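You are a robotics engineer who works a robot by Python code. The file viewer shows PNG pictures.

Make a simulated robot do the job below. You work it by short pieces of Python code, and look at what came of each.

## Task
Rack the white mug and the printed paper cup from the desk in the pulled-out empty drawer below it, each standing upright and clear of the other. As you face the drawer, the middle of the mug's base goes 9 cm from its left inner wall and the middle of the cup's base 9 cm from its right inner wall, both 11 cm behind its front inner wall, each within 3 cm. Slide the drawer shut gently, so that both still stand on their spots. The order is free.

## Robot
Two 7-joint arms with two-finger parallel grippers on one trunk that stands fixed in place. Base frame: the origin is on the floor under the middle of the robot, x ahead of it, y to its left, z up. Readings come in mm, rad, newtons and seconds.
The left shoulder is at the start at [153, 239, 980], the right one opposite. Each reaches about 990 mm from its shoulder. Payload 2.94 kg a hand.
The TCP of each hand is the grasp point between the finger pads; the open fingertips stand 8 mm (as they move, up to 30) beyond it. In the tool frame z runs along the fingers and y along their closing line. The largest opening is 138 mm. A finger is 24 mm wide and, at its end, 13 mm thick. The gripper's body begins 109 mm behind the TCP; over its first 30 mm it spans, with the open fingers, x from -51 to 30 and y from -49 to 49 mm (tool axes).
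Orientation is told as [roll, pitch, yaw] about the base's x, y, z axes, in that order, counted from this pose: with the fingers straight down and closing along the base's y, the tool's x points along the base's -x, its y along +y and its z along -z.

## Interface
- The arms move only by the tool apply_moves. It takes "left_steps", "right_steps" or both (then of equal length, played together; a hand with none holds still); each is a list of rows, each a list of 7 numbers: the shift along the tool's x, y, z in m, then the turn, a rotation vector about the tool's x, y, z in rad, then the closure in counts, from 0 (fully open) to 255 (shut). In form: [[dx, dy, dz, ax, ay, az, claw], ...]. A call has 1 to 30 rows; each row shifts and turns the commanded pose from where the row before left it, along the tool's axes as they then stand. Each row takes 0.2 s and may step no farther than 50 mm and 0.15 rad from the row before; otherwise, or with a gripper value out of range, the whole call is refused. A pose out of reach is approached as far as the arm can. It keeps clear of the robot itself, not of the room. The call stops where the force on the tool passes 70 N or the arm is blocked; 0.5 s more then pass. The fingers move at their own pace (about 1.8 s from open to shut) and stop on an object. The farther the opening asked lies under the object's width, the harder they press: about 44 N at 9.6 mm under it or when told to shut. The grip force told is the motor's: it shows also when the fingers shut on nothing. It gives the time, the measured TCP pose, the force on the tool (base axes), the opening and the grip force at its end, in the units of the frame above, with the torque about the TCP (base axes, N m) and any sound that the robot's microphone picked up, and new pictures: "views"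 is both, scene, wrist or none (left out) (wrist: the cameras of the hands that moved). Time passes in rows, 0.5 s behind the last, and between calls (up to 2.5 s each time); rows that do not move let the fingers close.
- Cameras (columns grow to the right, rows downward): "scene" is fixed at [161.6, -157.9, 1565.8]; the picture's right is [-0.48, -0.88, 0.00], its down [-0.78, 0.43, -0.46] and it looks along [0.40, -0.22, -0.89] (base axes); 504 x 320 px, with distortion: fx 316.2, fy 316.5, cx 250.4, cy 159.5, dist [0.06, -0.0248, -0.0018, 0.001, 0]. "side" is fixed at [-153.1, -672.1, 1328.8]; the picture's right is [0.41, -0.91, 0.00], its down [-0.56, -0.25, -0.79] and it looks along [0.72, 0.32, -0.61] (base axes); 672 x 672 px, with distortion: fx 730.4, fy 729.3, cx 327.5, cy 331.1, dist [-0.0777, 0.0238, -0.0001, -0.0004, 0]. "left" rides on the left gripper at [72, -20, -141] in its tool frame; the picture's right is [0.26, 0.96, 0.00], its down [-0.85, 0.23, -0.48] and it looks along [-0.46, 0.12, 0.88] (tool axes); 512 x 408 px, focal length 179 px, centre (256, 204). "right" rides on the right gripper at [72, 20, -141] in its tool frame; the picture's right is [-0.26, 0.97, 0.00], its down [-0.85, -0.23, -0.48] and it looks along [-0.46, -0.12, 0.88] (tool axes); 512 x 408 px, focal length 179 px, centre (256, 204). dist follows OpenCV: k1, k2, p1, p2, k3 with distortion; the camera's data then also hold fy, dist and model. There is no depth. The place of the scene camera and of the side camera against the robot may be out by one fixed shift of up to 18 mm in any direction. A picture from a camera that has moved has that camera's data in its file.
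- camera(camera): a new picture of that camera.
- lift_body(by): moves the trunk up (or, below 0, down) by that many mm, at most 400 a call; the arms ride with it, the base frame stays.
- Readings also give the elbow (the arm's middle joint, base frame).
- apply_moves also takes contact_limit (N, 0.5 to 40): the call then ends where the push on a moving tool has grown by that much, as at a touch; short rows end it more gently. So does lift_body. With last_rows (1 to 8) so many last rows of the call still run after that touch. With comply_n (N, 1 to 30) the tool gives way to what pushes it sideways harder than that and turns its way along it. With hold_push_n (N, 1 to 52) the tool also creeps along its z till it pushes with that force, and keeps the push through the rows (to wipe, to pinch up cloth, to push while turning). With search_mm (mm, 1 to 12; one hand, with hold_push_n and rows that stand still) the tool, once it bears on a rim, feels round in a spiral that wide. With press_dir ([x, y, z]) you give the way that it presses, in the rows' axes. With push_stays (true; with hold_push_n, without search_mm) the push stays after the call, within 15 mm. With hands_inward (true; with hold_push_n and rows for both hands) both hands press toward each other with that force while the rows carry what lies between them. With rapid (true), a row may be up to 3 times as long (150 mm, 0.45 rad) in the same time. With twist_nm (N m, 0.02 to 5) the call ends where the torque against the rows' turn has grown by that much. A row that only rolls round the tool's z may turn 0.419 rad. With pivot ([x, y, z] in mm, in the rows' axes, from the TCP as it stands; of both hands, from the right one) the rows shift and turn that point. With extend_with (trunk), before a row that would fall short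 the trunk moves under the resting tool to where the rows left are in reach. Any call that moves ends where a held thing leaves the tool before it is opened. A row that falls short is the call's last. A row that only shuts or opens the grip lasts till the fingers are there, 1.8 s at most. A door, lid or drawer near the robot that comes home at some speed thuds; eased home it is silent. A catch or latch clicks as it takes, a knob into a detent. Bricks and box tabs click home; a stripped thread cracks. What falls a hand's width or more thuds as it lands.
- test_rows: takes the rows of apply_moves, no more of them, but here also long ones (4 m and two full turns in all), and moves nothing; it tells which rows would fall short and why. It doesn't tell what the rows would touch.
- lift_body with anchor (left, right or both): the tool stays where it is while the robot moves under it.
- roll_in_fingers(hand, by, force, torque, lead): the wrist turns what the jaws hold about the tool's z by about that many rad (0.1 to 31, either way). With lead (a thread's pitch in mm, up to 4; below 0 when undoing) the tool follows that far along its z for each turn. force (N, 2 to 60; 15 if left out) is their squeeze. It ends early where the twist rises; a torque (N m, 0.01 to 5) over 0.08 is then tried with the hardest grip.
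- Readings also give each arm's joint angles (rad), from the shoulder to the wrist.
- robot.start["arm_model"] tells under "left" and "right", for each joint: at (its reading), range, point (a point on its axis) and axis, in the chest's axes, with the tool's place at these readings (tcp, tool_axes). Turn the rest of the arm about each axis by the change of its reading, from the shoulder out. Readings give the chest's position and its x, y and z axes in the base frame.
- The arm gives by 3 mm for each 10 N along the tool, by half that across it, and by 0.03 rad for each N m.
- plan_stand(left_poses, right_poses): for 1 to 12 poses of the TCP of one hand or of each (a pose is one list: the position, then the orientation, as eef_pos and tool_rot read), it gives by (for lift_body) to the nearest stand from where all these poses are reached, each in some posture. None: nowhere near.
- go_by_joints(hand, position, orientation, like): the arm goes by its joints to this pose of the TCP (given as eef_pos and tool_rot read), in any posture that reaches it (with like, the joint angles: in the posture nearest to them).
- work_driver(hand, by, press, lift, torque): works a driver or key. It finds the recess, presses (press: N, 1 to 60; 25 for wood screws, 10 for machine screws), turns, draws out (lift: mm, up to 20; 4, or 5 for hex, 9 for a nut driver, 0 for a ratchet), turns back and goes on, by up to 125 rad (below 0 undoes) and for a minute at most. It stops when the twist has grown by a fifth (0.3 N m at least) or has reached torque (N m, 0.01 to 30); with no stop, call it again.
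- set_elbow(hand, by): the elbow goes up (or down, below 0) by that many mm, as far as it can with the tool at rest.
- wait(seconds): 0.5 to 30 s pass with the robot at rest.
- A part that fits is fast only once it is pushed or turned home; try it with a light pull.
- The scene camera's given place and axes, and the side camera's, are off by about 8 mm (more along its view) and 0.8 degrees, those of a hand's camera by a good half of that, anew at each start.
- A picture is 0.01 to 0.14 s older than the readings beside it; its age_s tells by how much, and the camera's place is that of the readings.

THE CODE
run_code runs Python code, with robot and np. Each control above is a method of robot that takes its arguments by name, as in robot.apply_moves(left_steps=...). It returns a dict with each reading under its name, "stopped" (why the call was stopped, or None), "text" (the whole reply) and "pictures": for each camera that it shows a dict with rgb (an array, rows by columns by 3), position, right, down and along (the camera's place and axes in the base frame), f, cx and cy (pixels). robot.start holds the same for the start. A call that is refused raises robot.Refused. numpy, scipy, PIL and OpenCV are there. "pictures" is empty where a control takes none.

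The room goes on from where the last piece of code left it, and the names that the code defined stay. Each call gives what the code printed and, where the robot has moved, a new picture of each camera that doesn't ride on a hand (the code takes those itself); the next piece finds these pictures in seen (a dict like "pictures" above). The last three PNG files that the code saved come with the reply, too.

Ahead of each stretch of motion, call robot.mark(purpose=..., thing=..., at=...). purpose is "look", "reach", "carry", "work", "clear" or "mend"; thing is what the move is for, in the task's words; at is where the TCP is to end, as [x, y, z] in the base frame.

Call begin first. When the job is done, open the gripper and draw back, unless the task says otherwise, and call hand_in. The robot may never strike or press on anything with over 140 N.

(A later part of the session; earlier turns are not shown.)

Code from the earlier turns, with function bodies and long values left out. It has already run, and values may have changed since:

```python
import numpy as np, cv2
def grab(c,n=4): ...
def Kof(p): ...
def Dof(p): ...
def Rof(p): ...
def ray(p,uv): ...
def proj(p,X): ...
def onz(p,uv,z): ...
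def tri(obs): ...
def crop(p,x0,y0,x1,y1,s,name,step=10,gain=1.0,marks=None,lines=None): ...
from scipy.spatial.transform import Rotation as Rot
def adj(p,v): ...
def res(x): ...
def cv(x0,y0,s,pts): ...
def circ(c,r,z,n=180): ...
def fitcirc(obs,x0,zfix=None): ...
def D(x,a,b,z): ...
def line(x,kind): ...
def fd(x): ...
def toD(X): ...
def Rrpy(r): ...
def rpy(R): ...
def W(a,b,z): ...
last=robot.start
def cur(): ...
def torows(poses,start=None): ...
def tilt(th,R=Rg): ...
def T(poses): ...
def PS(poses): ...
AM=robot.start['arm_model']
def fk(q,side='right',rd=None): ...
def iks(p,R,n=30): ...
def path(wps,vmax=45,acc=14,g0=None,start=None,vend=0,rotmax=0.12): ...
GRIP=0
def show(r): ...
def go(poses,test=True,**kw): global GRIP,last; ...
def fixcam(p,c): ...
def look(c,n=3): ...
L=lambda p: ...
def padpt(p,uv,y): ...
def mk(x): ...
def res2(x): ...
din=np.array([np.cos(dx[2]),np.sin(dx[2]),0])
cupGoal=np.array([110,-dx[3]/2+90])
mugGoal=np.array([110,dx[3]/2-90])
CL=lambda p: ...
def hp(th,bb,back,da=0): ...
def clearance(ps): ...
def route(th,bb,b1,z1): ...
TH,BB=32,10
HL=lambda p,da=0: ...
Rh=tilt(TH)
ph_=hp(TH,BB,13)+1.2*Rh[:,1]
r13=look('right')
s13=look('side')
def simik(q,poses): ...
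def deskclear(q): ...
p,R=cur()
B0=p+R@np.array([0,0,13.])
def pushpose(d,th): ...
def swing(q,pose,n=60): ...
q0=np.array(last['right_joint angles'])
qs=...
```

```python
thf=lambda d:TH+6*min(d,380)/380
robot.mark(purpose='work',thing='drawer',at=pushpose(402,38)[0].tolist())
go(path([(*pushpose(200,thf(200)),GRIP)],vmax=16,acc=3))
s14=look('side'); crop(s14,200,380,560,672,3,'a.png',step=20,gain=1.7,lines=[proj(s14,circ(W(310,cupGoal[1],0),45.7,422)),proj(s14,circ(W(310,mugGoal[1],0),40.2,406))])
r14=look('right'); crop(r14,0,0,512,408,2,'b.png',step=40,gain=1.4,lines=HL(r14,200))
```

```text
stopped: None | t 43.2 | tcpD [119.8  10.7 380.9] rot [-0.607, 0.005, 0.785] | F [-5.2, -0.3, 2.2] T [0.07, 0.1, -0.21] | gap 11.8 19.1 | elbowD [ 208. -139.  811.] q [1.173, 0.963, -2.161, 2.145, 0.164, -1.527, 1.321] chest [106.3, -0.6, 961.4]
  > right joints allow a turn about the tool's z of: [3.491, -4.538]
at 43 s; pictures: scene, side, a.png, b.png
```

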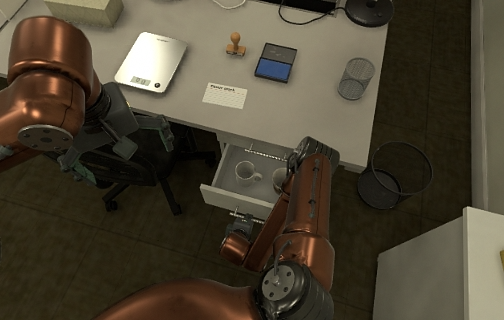

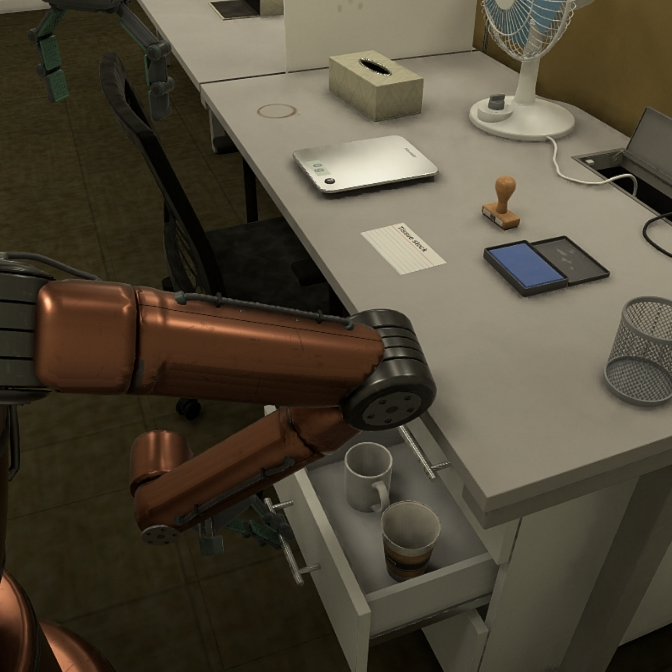

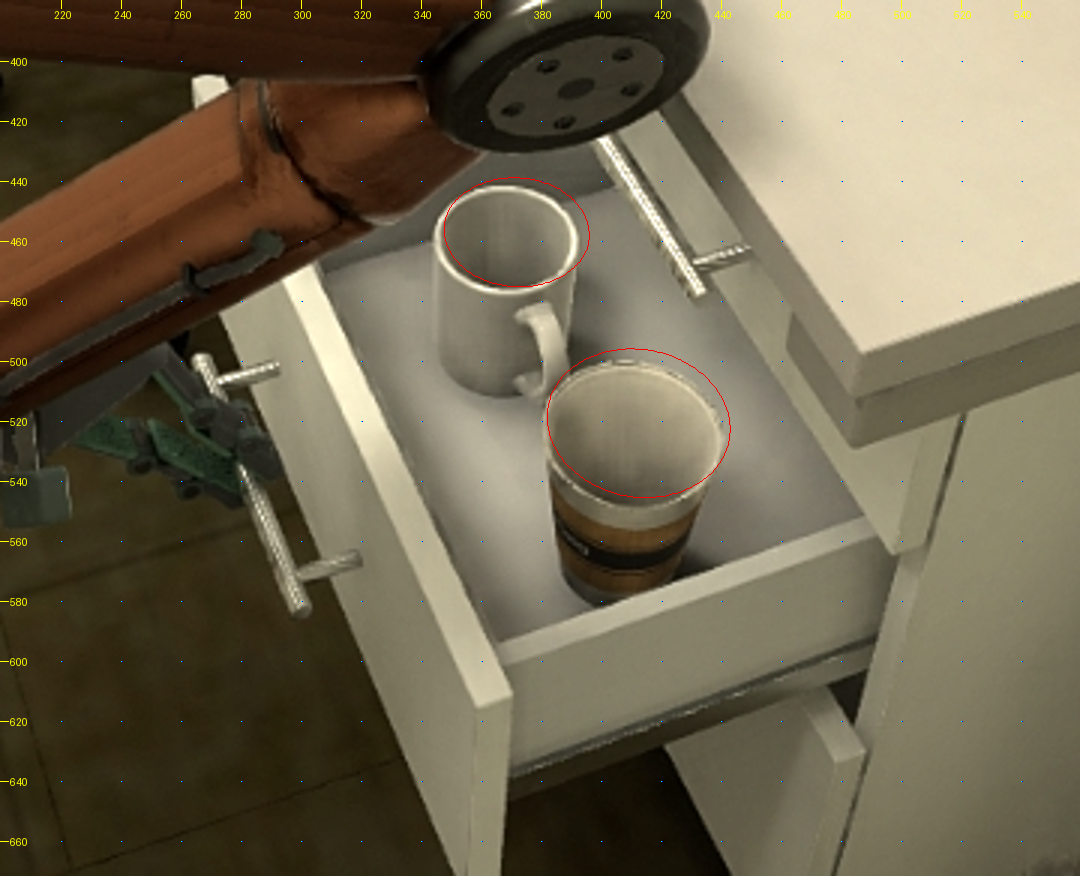

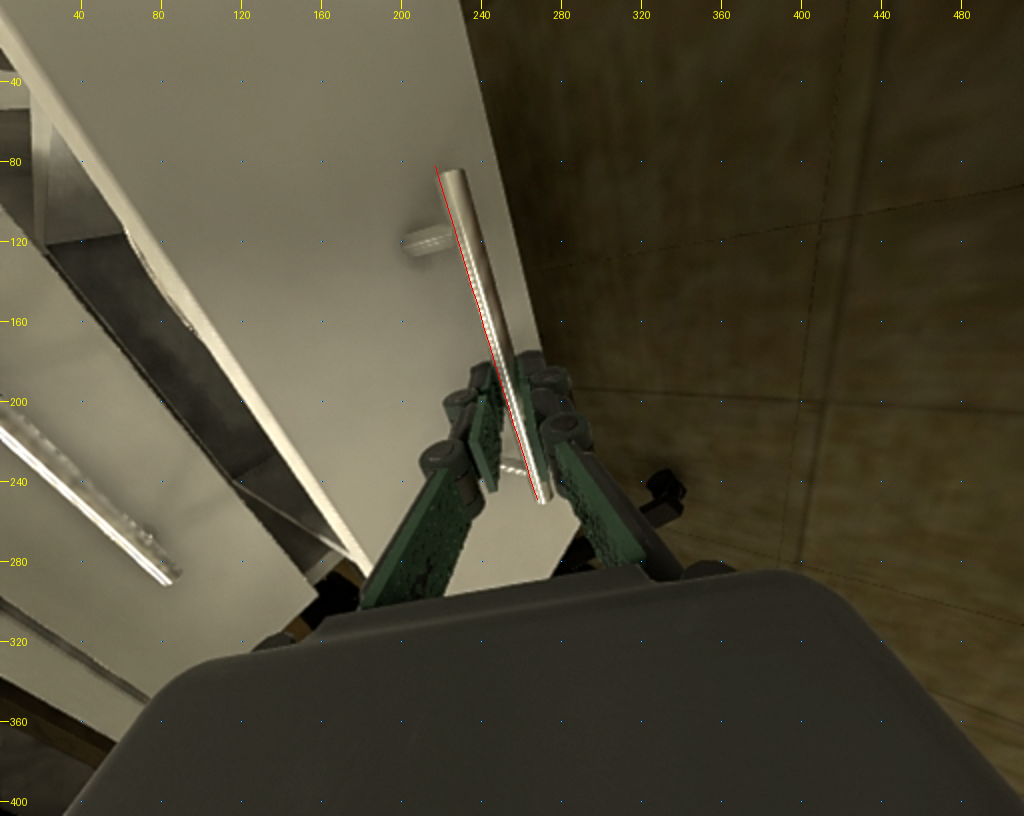

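```python
def axes(q):
    m=AM['right']; R=np.eye(3); out=[]
    for i in range(7):
        out.append(R@np.array(m['axis'][i])); R=R@Rot.from_rotvec(np.array(m['axis'][i])*(q[i]-m['at'][i])).as_matrix()
    return np.array(out)@np.array(last['chest axes'])
def cyl(q,r=48,hs=(-45,0,45)):
    c=fk(q)[2][3]; a=axes(q)[3]; u=np.cross(a,[0.3,0.2,1]); u/=np.linalg.norm(u); v=np.cross(a,u); t=np.linspace(0,2*np.pi,50)
    return [c+h*a+r*(np.outer(np.cos(t),u)+np.outer(np.sin(t),v)) for h in hs]
def dd(Pts):
    S=np.array([toD(x) for x in Pts]); return np.sqrt(np.maximum(260-S[:,0],0)**2+np.maximum(-291-S[:,1],0)**2+np.maximum(np.maximum(S[:,2]-747,695-S[:,2]),0)**2).min().round(0)
q=np.array(last['right_joint angles'])
crop(s14,260,260,500,480,4,'a.png',step=20,gain=1.5,lines=[proj(s14,c) for c in cyl(q)]+[proj(s14,np.linspace(W(260,-291,747),W(260,200,747),20))])
for qq in swing(q,cur(),40)[::3]: print(deskclear(qq)[:2],dd(np.vstack(cyl(qq,hs=np.linspace(-45,45,7)))))
```

```text
(np.float64(83.0), array([ 205., -142.,  813.])) 33.0
(np.float64(80.0), array([ 198., -167.,  799.])) 32.0
(np.float64(80.0), array([ 189., -191.,  785.])) 30.0
(np.float64(86.0), array([ 178., -214.,  771.])) 29.0
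(np.float64(96.0), array([ 164., -235.,  757.])) 35.0
(np.float64(111.0), array([ 149., -255.,  743.])) 47.0
(np.float64(129.0), array([ 131., -273.,  729.])) 64.0
(np.float64(149.0), array([ 111., -289.,  714.])) 84.0
(np.float64(174.0), array([  88., -303.,  700.])) 108.0
(np.float64(202.0), array([  62., -316.,  685.])) 138.0
(np.float64(233.0), array([  35., -325.,  671.])) 173.0
(np.float64(266.0), array([   4., -332.,  657.])) 210.0
(np.float64(301.0), array([ -28., -335.,  644.])) 249.0
(np.float64(314.0), array([ -62., -335.,  633.])) 287.0
at 43 s; pictures: a.png
```

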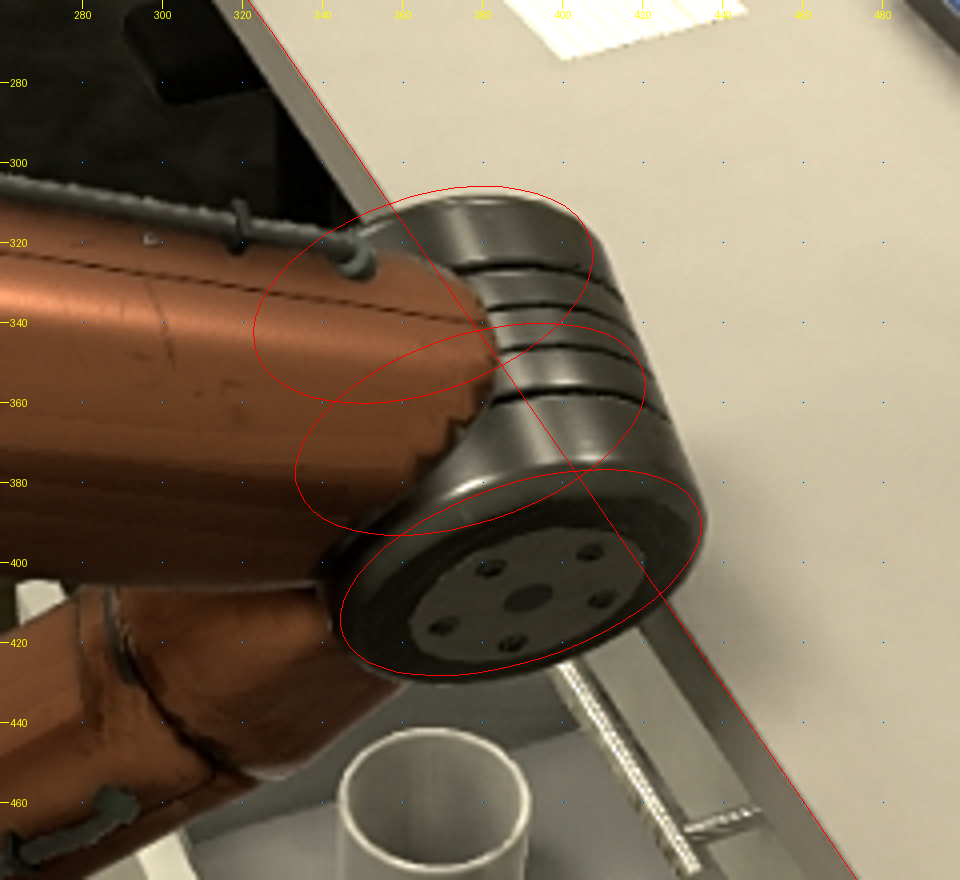

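```python
last=robot.set_elbow(hand='right',by=-115); show(last)
q=np.array(last['right_joint angles']); ds=list(range(200,411,30))
for d,qq in zip(ds,simik(q,[pushpose(d,thf(d)) for d in ds])): print(d,deskclear(qq)[:2],dd(np.vstack(cyl(qq))))
```

```text
stopped: None | t 45.2 | tcpD [120.   10.3 380.3] rot [-0.612, 0.01, 0.785] | F [-5.0, -1.5, 1.4] T [-0.06, 0.17, -0.23] | gap 11.8 19.5 | elbowD [  90. -304.  700.] q [0.405, 0.913, -1.23, 2.079, -0.136, -1.607, 0.632] chest [106.4, -0.6, 961.3]
200 (np.float64(172.0), array([  89., -305.,  702.])) 106.0
230 (np.float64(160.0), array([ 101., -306.,  714.])) 95.0
260 (np.float64(150.0), array([ 111., -307.,  725.])) 85.0
290 (np.float64(141.0), array([ 119., -306.,  735.])) 76.0
320 (np.float64(133.0), array([ 127., -305.,  743.])) 68.0
350 (np.float64(126.0), array([ 134., -302.,  751.])) 60.0
380 (np.float64(118.0), array([ 141., -299.,  757.])) 55.0
410 (np.float64(106.0), array([ 147., -294.,  763.])) 50.0
at 45 s; pictures: scene, side
```

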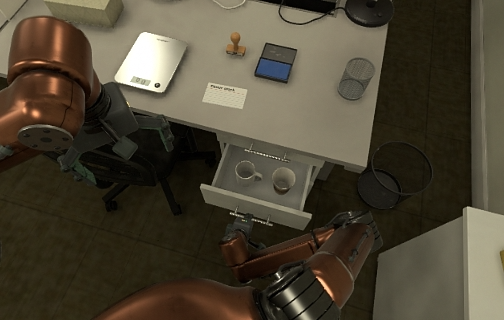

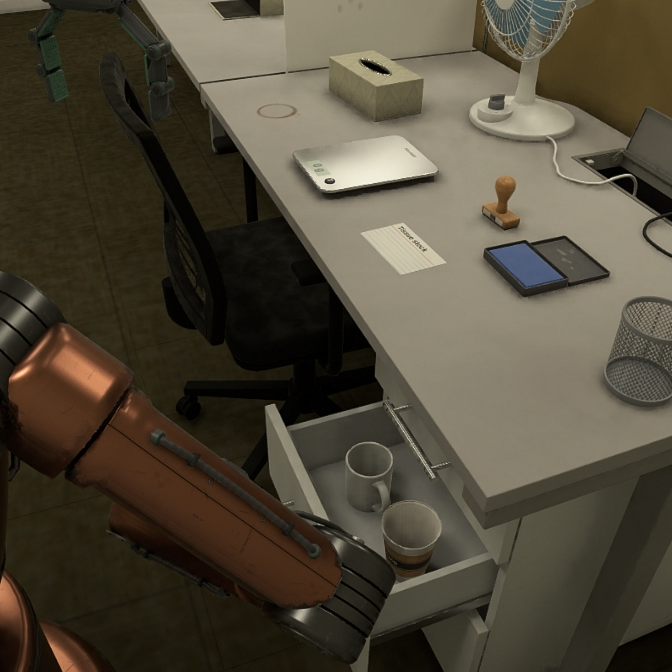

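```python
r=go(path([(*pushpose(383,38),GRIP)],vmax=15,acc=3))
q=np.array(last['right_joint angles']); cl=dd(np.vstack(cyl(q))); print('elbow clear',cl,deskclear(q))
if r and r['stopped'] is None and cl>20 and np.linalg.norm(r['right_wrist_force'])<20:
    go(path([(*pushpose(412,38),GRIP)],vmax=2.5,acc=1.5),contact_limit=10)
s15=look('side'); crop(s15,330,380,600,672,3,'a.png',step=20,gain=1.7)
r15=look('right'); crop(r15,0,0,512,408,2,'b.png',step=40,gain=1.4,lines=HL(r15,401))
```

```text
stopped: None | t 49.2 | tcpD [307.2  10.4 381.2] rot [-0.659, -0.007, 0.787] | F [-3.2, -1.1, -1.9] T [0.08, 0.18, 0.09] | gap 11.8 19.5 | elbowD [ 138. -304.  758.] q [0.515, 1.079, -1.091, 1.813, 0.049, -1.232, 0.517] chest [106.5, -0.9, 961.7]
  > right joints allow a turn about the tool's z of: [3.84, -4.363]
elbow clear 56.0 (np.float64(118.0), array([ 139., -302.,  757.]), array([150.,   7., 585.]))
stopped: stopped in row 11 (right hand): the force on the tool changed by as much as was asked; the commanded pose now lies on the row's line, as far along as the tool got | t 51.9 | tcpD [324.7  10.1 382.3] rot [-0.655, -0.007, 0.791] | F [-3.2, 0.3, -0.4] T [0.04, 0.07, 0.01] | gap 11.8 18.9 | elbowD [ 142. -297.  764.] q [0.539, 1.091, -1.098, 1.782, 0.079, -1.194, 0.506] chest [107.1, -0.9, 961.1]
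  > right joints allow a turn about the tool's z of: [4.014, -4.363]
  > heard: click
  > stopped in row 11 (right hand): the force on the tool changed by as much as was asked; the commanded pose now lies on the row's line, as far along as the tool got
at 52 s; pictures: scene, side, a.png, b.png
```

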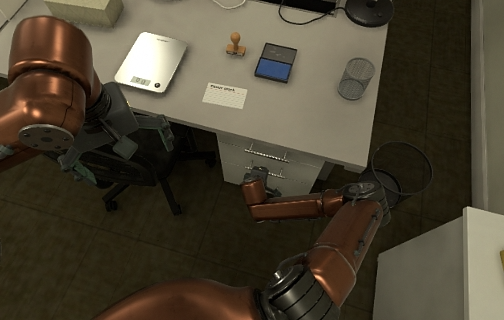

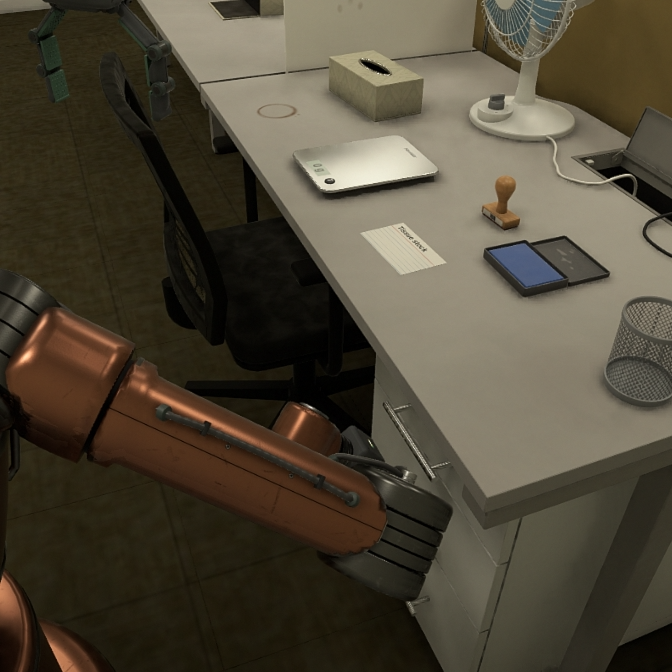

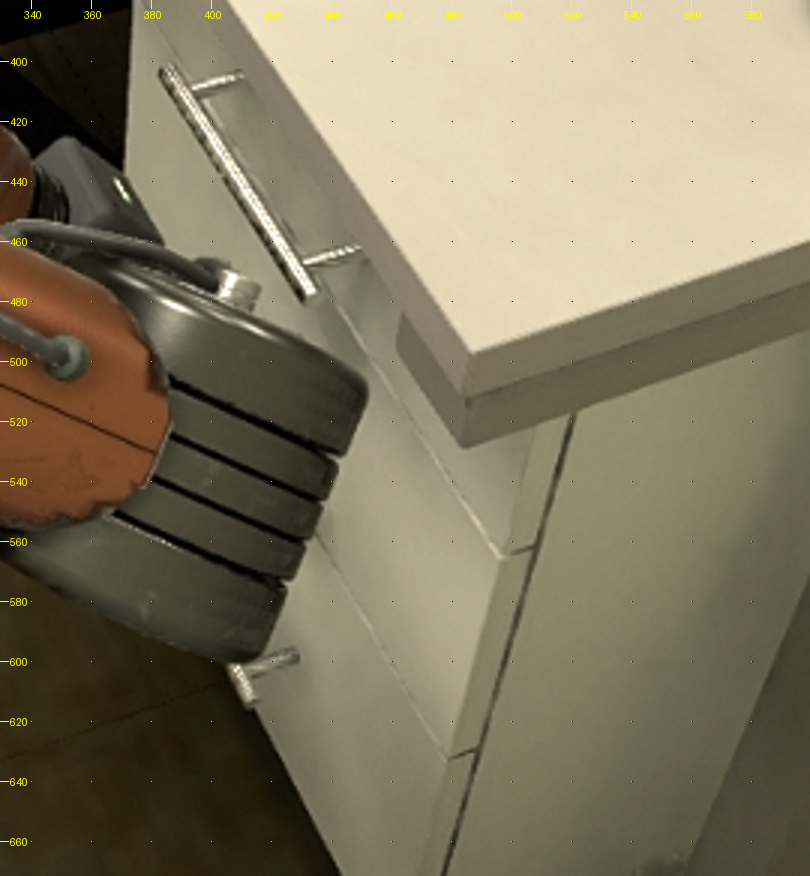

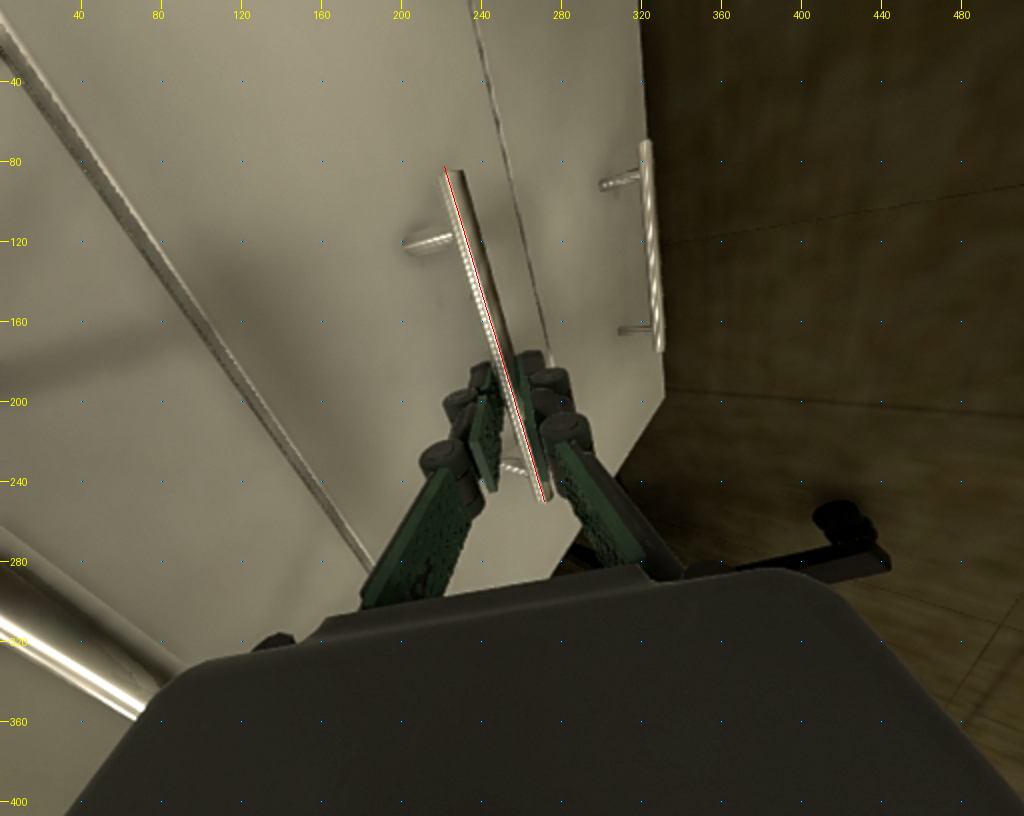

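```python
p,R=cur(); e1=p-45*R[:,2]; e2=e1-din*100+np.array([0,0,25])
robot.mark(purpose='clear',thing='drawer handle',at=e2.tolist())
go([(p,R,203)]+path([(e1,R,203),(e1-din*25+np.array([0,0,12]),R,190),(e2,R,0)],g0=203,vmax=20,acc=8))
s16=look('side'); crop(s16,330,380,600,672,3,'a.png',step=20,gain=1.7)
r16=look('right'); crop(r16,0,0,512,408,2,'b.png',step=40,gain=1.4,lines=HL(r16,401))
```

```text
stopped: None | t 54.7 | tcpD [194.9   8.3 444.6] rot [-0.666, -0.008, 0.791] | F [0.2, -0.2, -0.2] T [-0.02, 0.0, 0.02] | gap 137.7 0.0 | elbowD [ 125. -317.  754.] q [0.45, 1.08, -1.136, 2.176, -0.044, -1.574, 0.585] chest [105.9, -0.6, 960.6]
  > right joints allow a turn about the tool's z of: [3.665, -4.363]
at 55 s; pictures: scene, side, a.png, b.png
```

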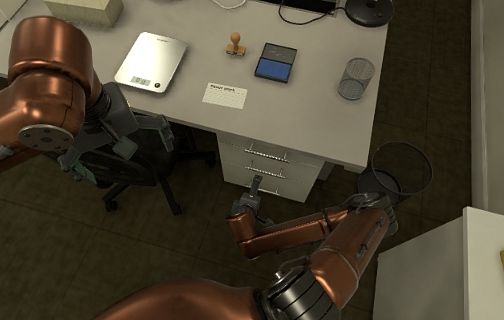

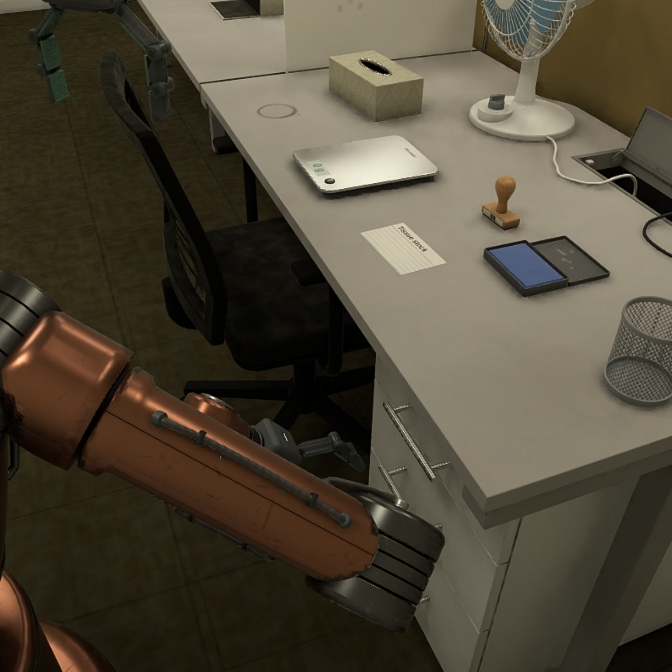

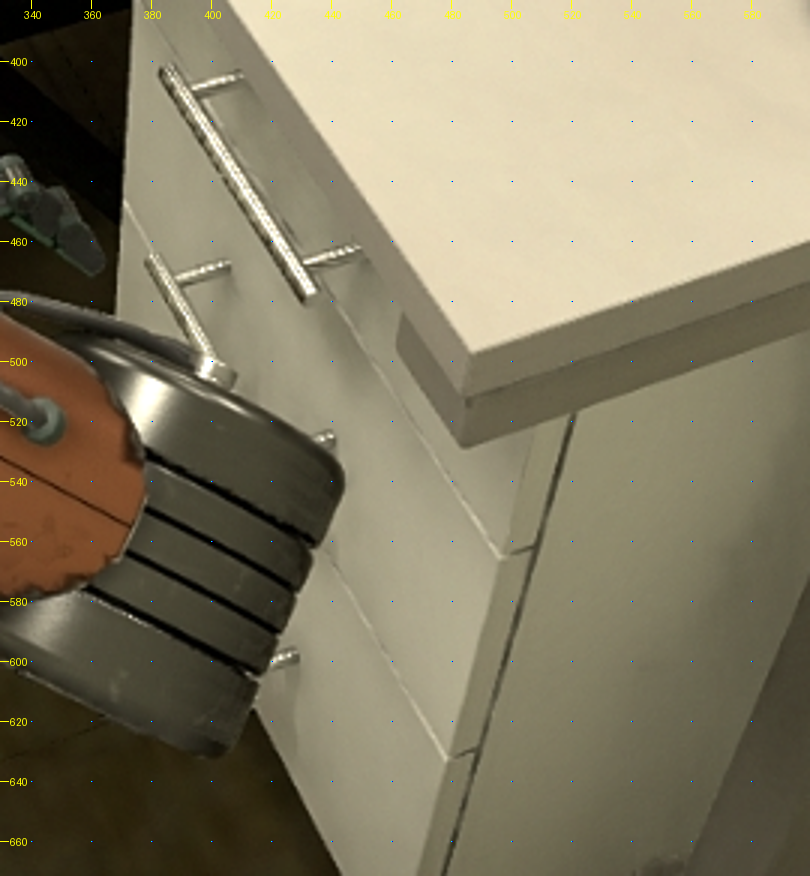

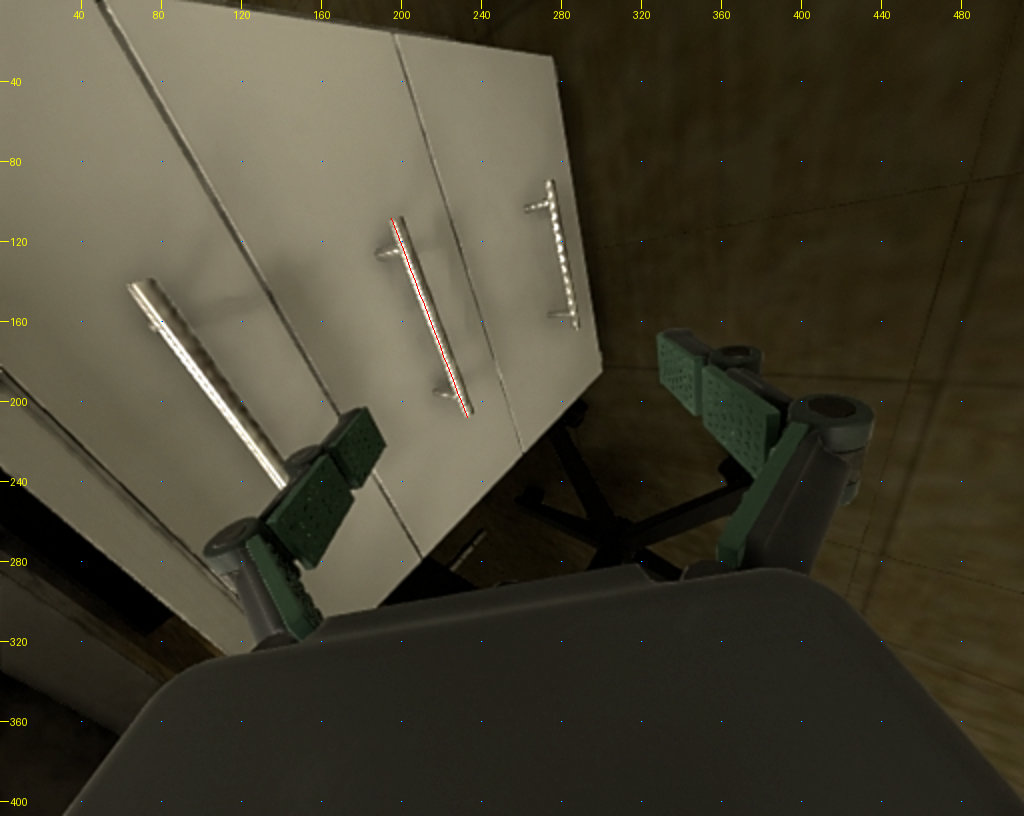

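Request:
hand_in()

```text
Handed in.
```

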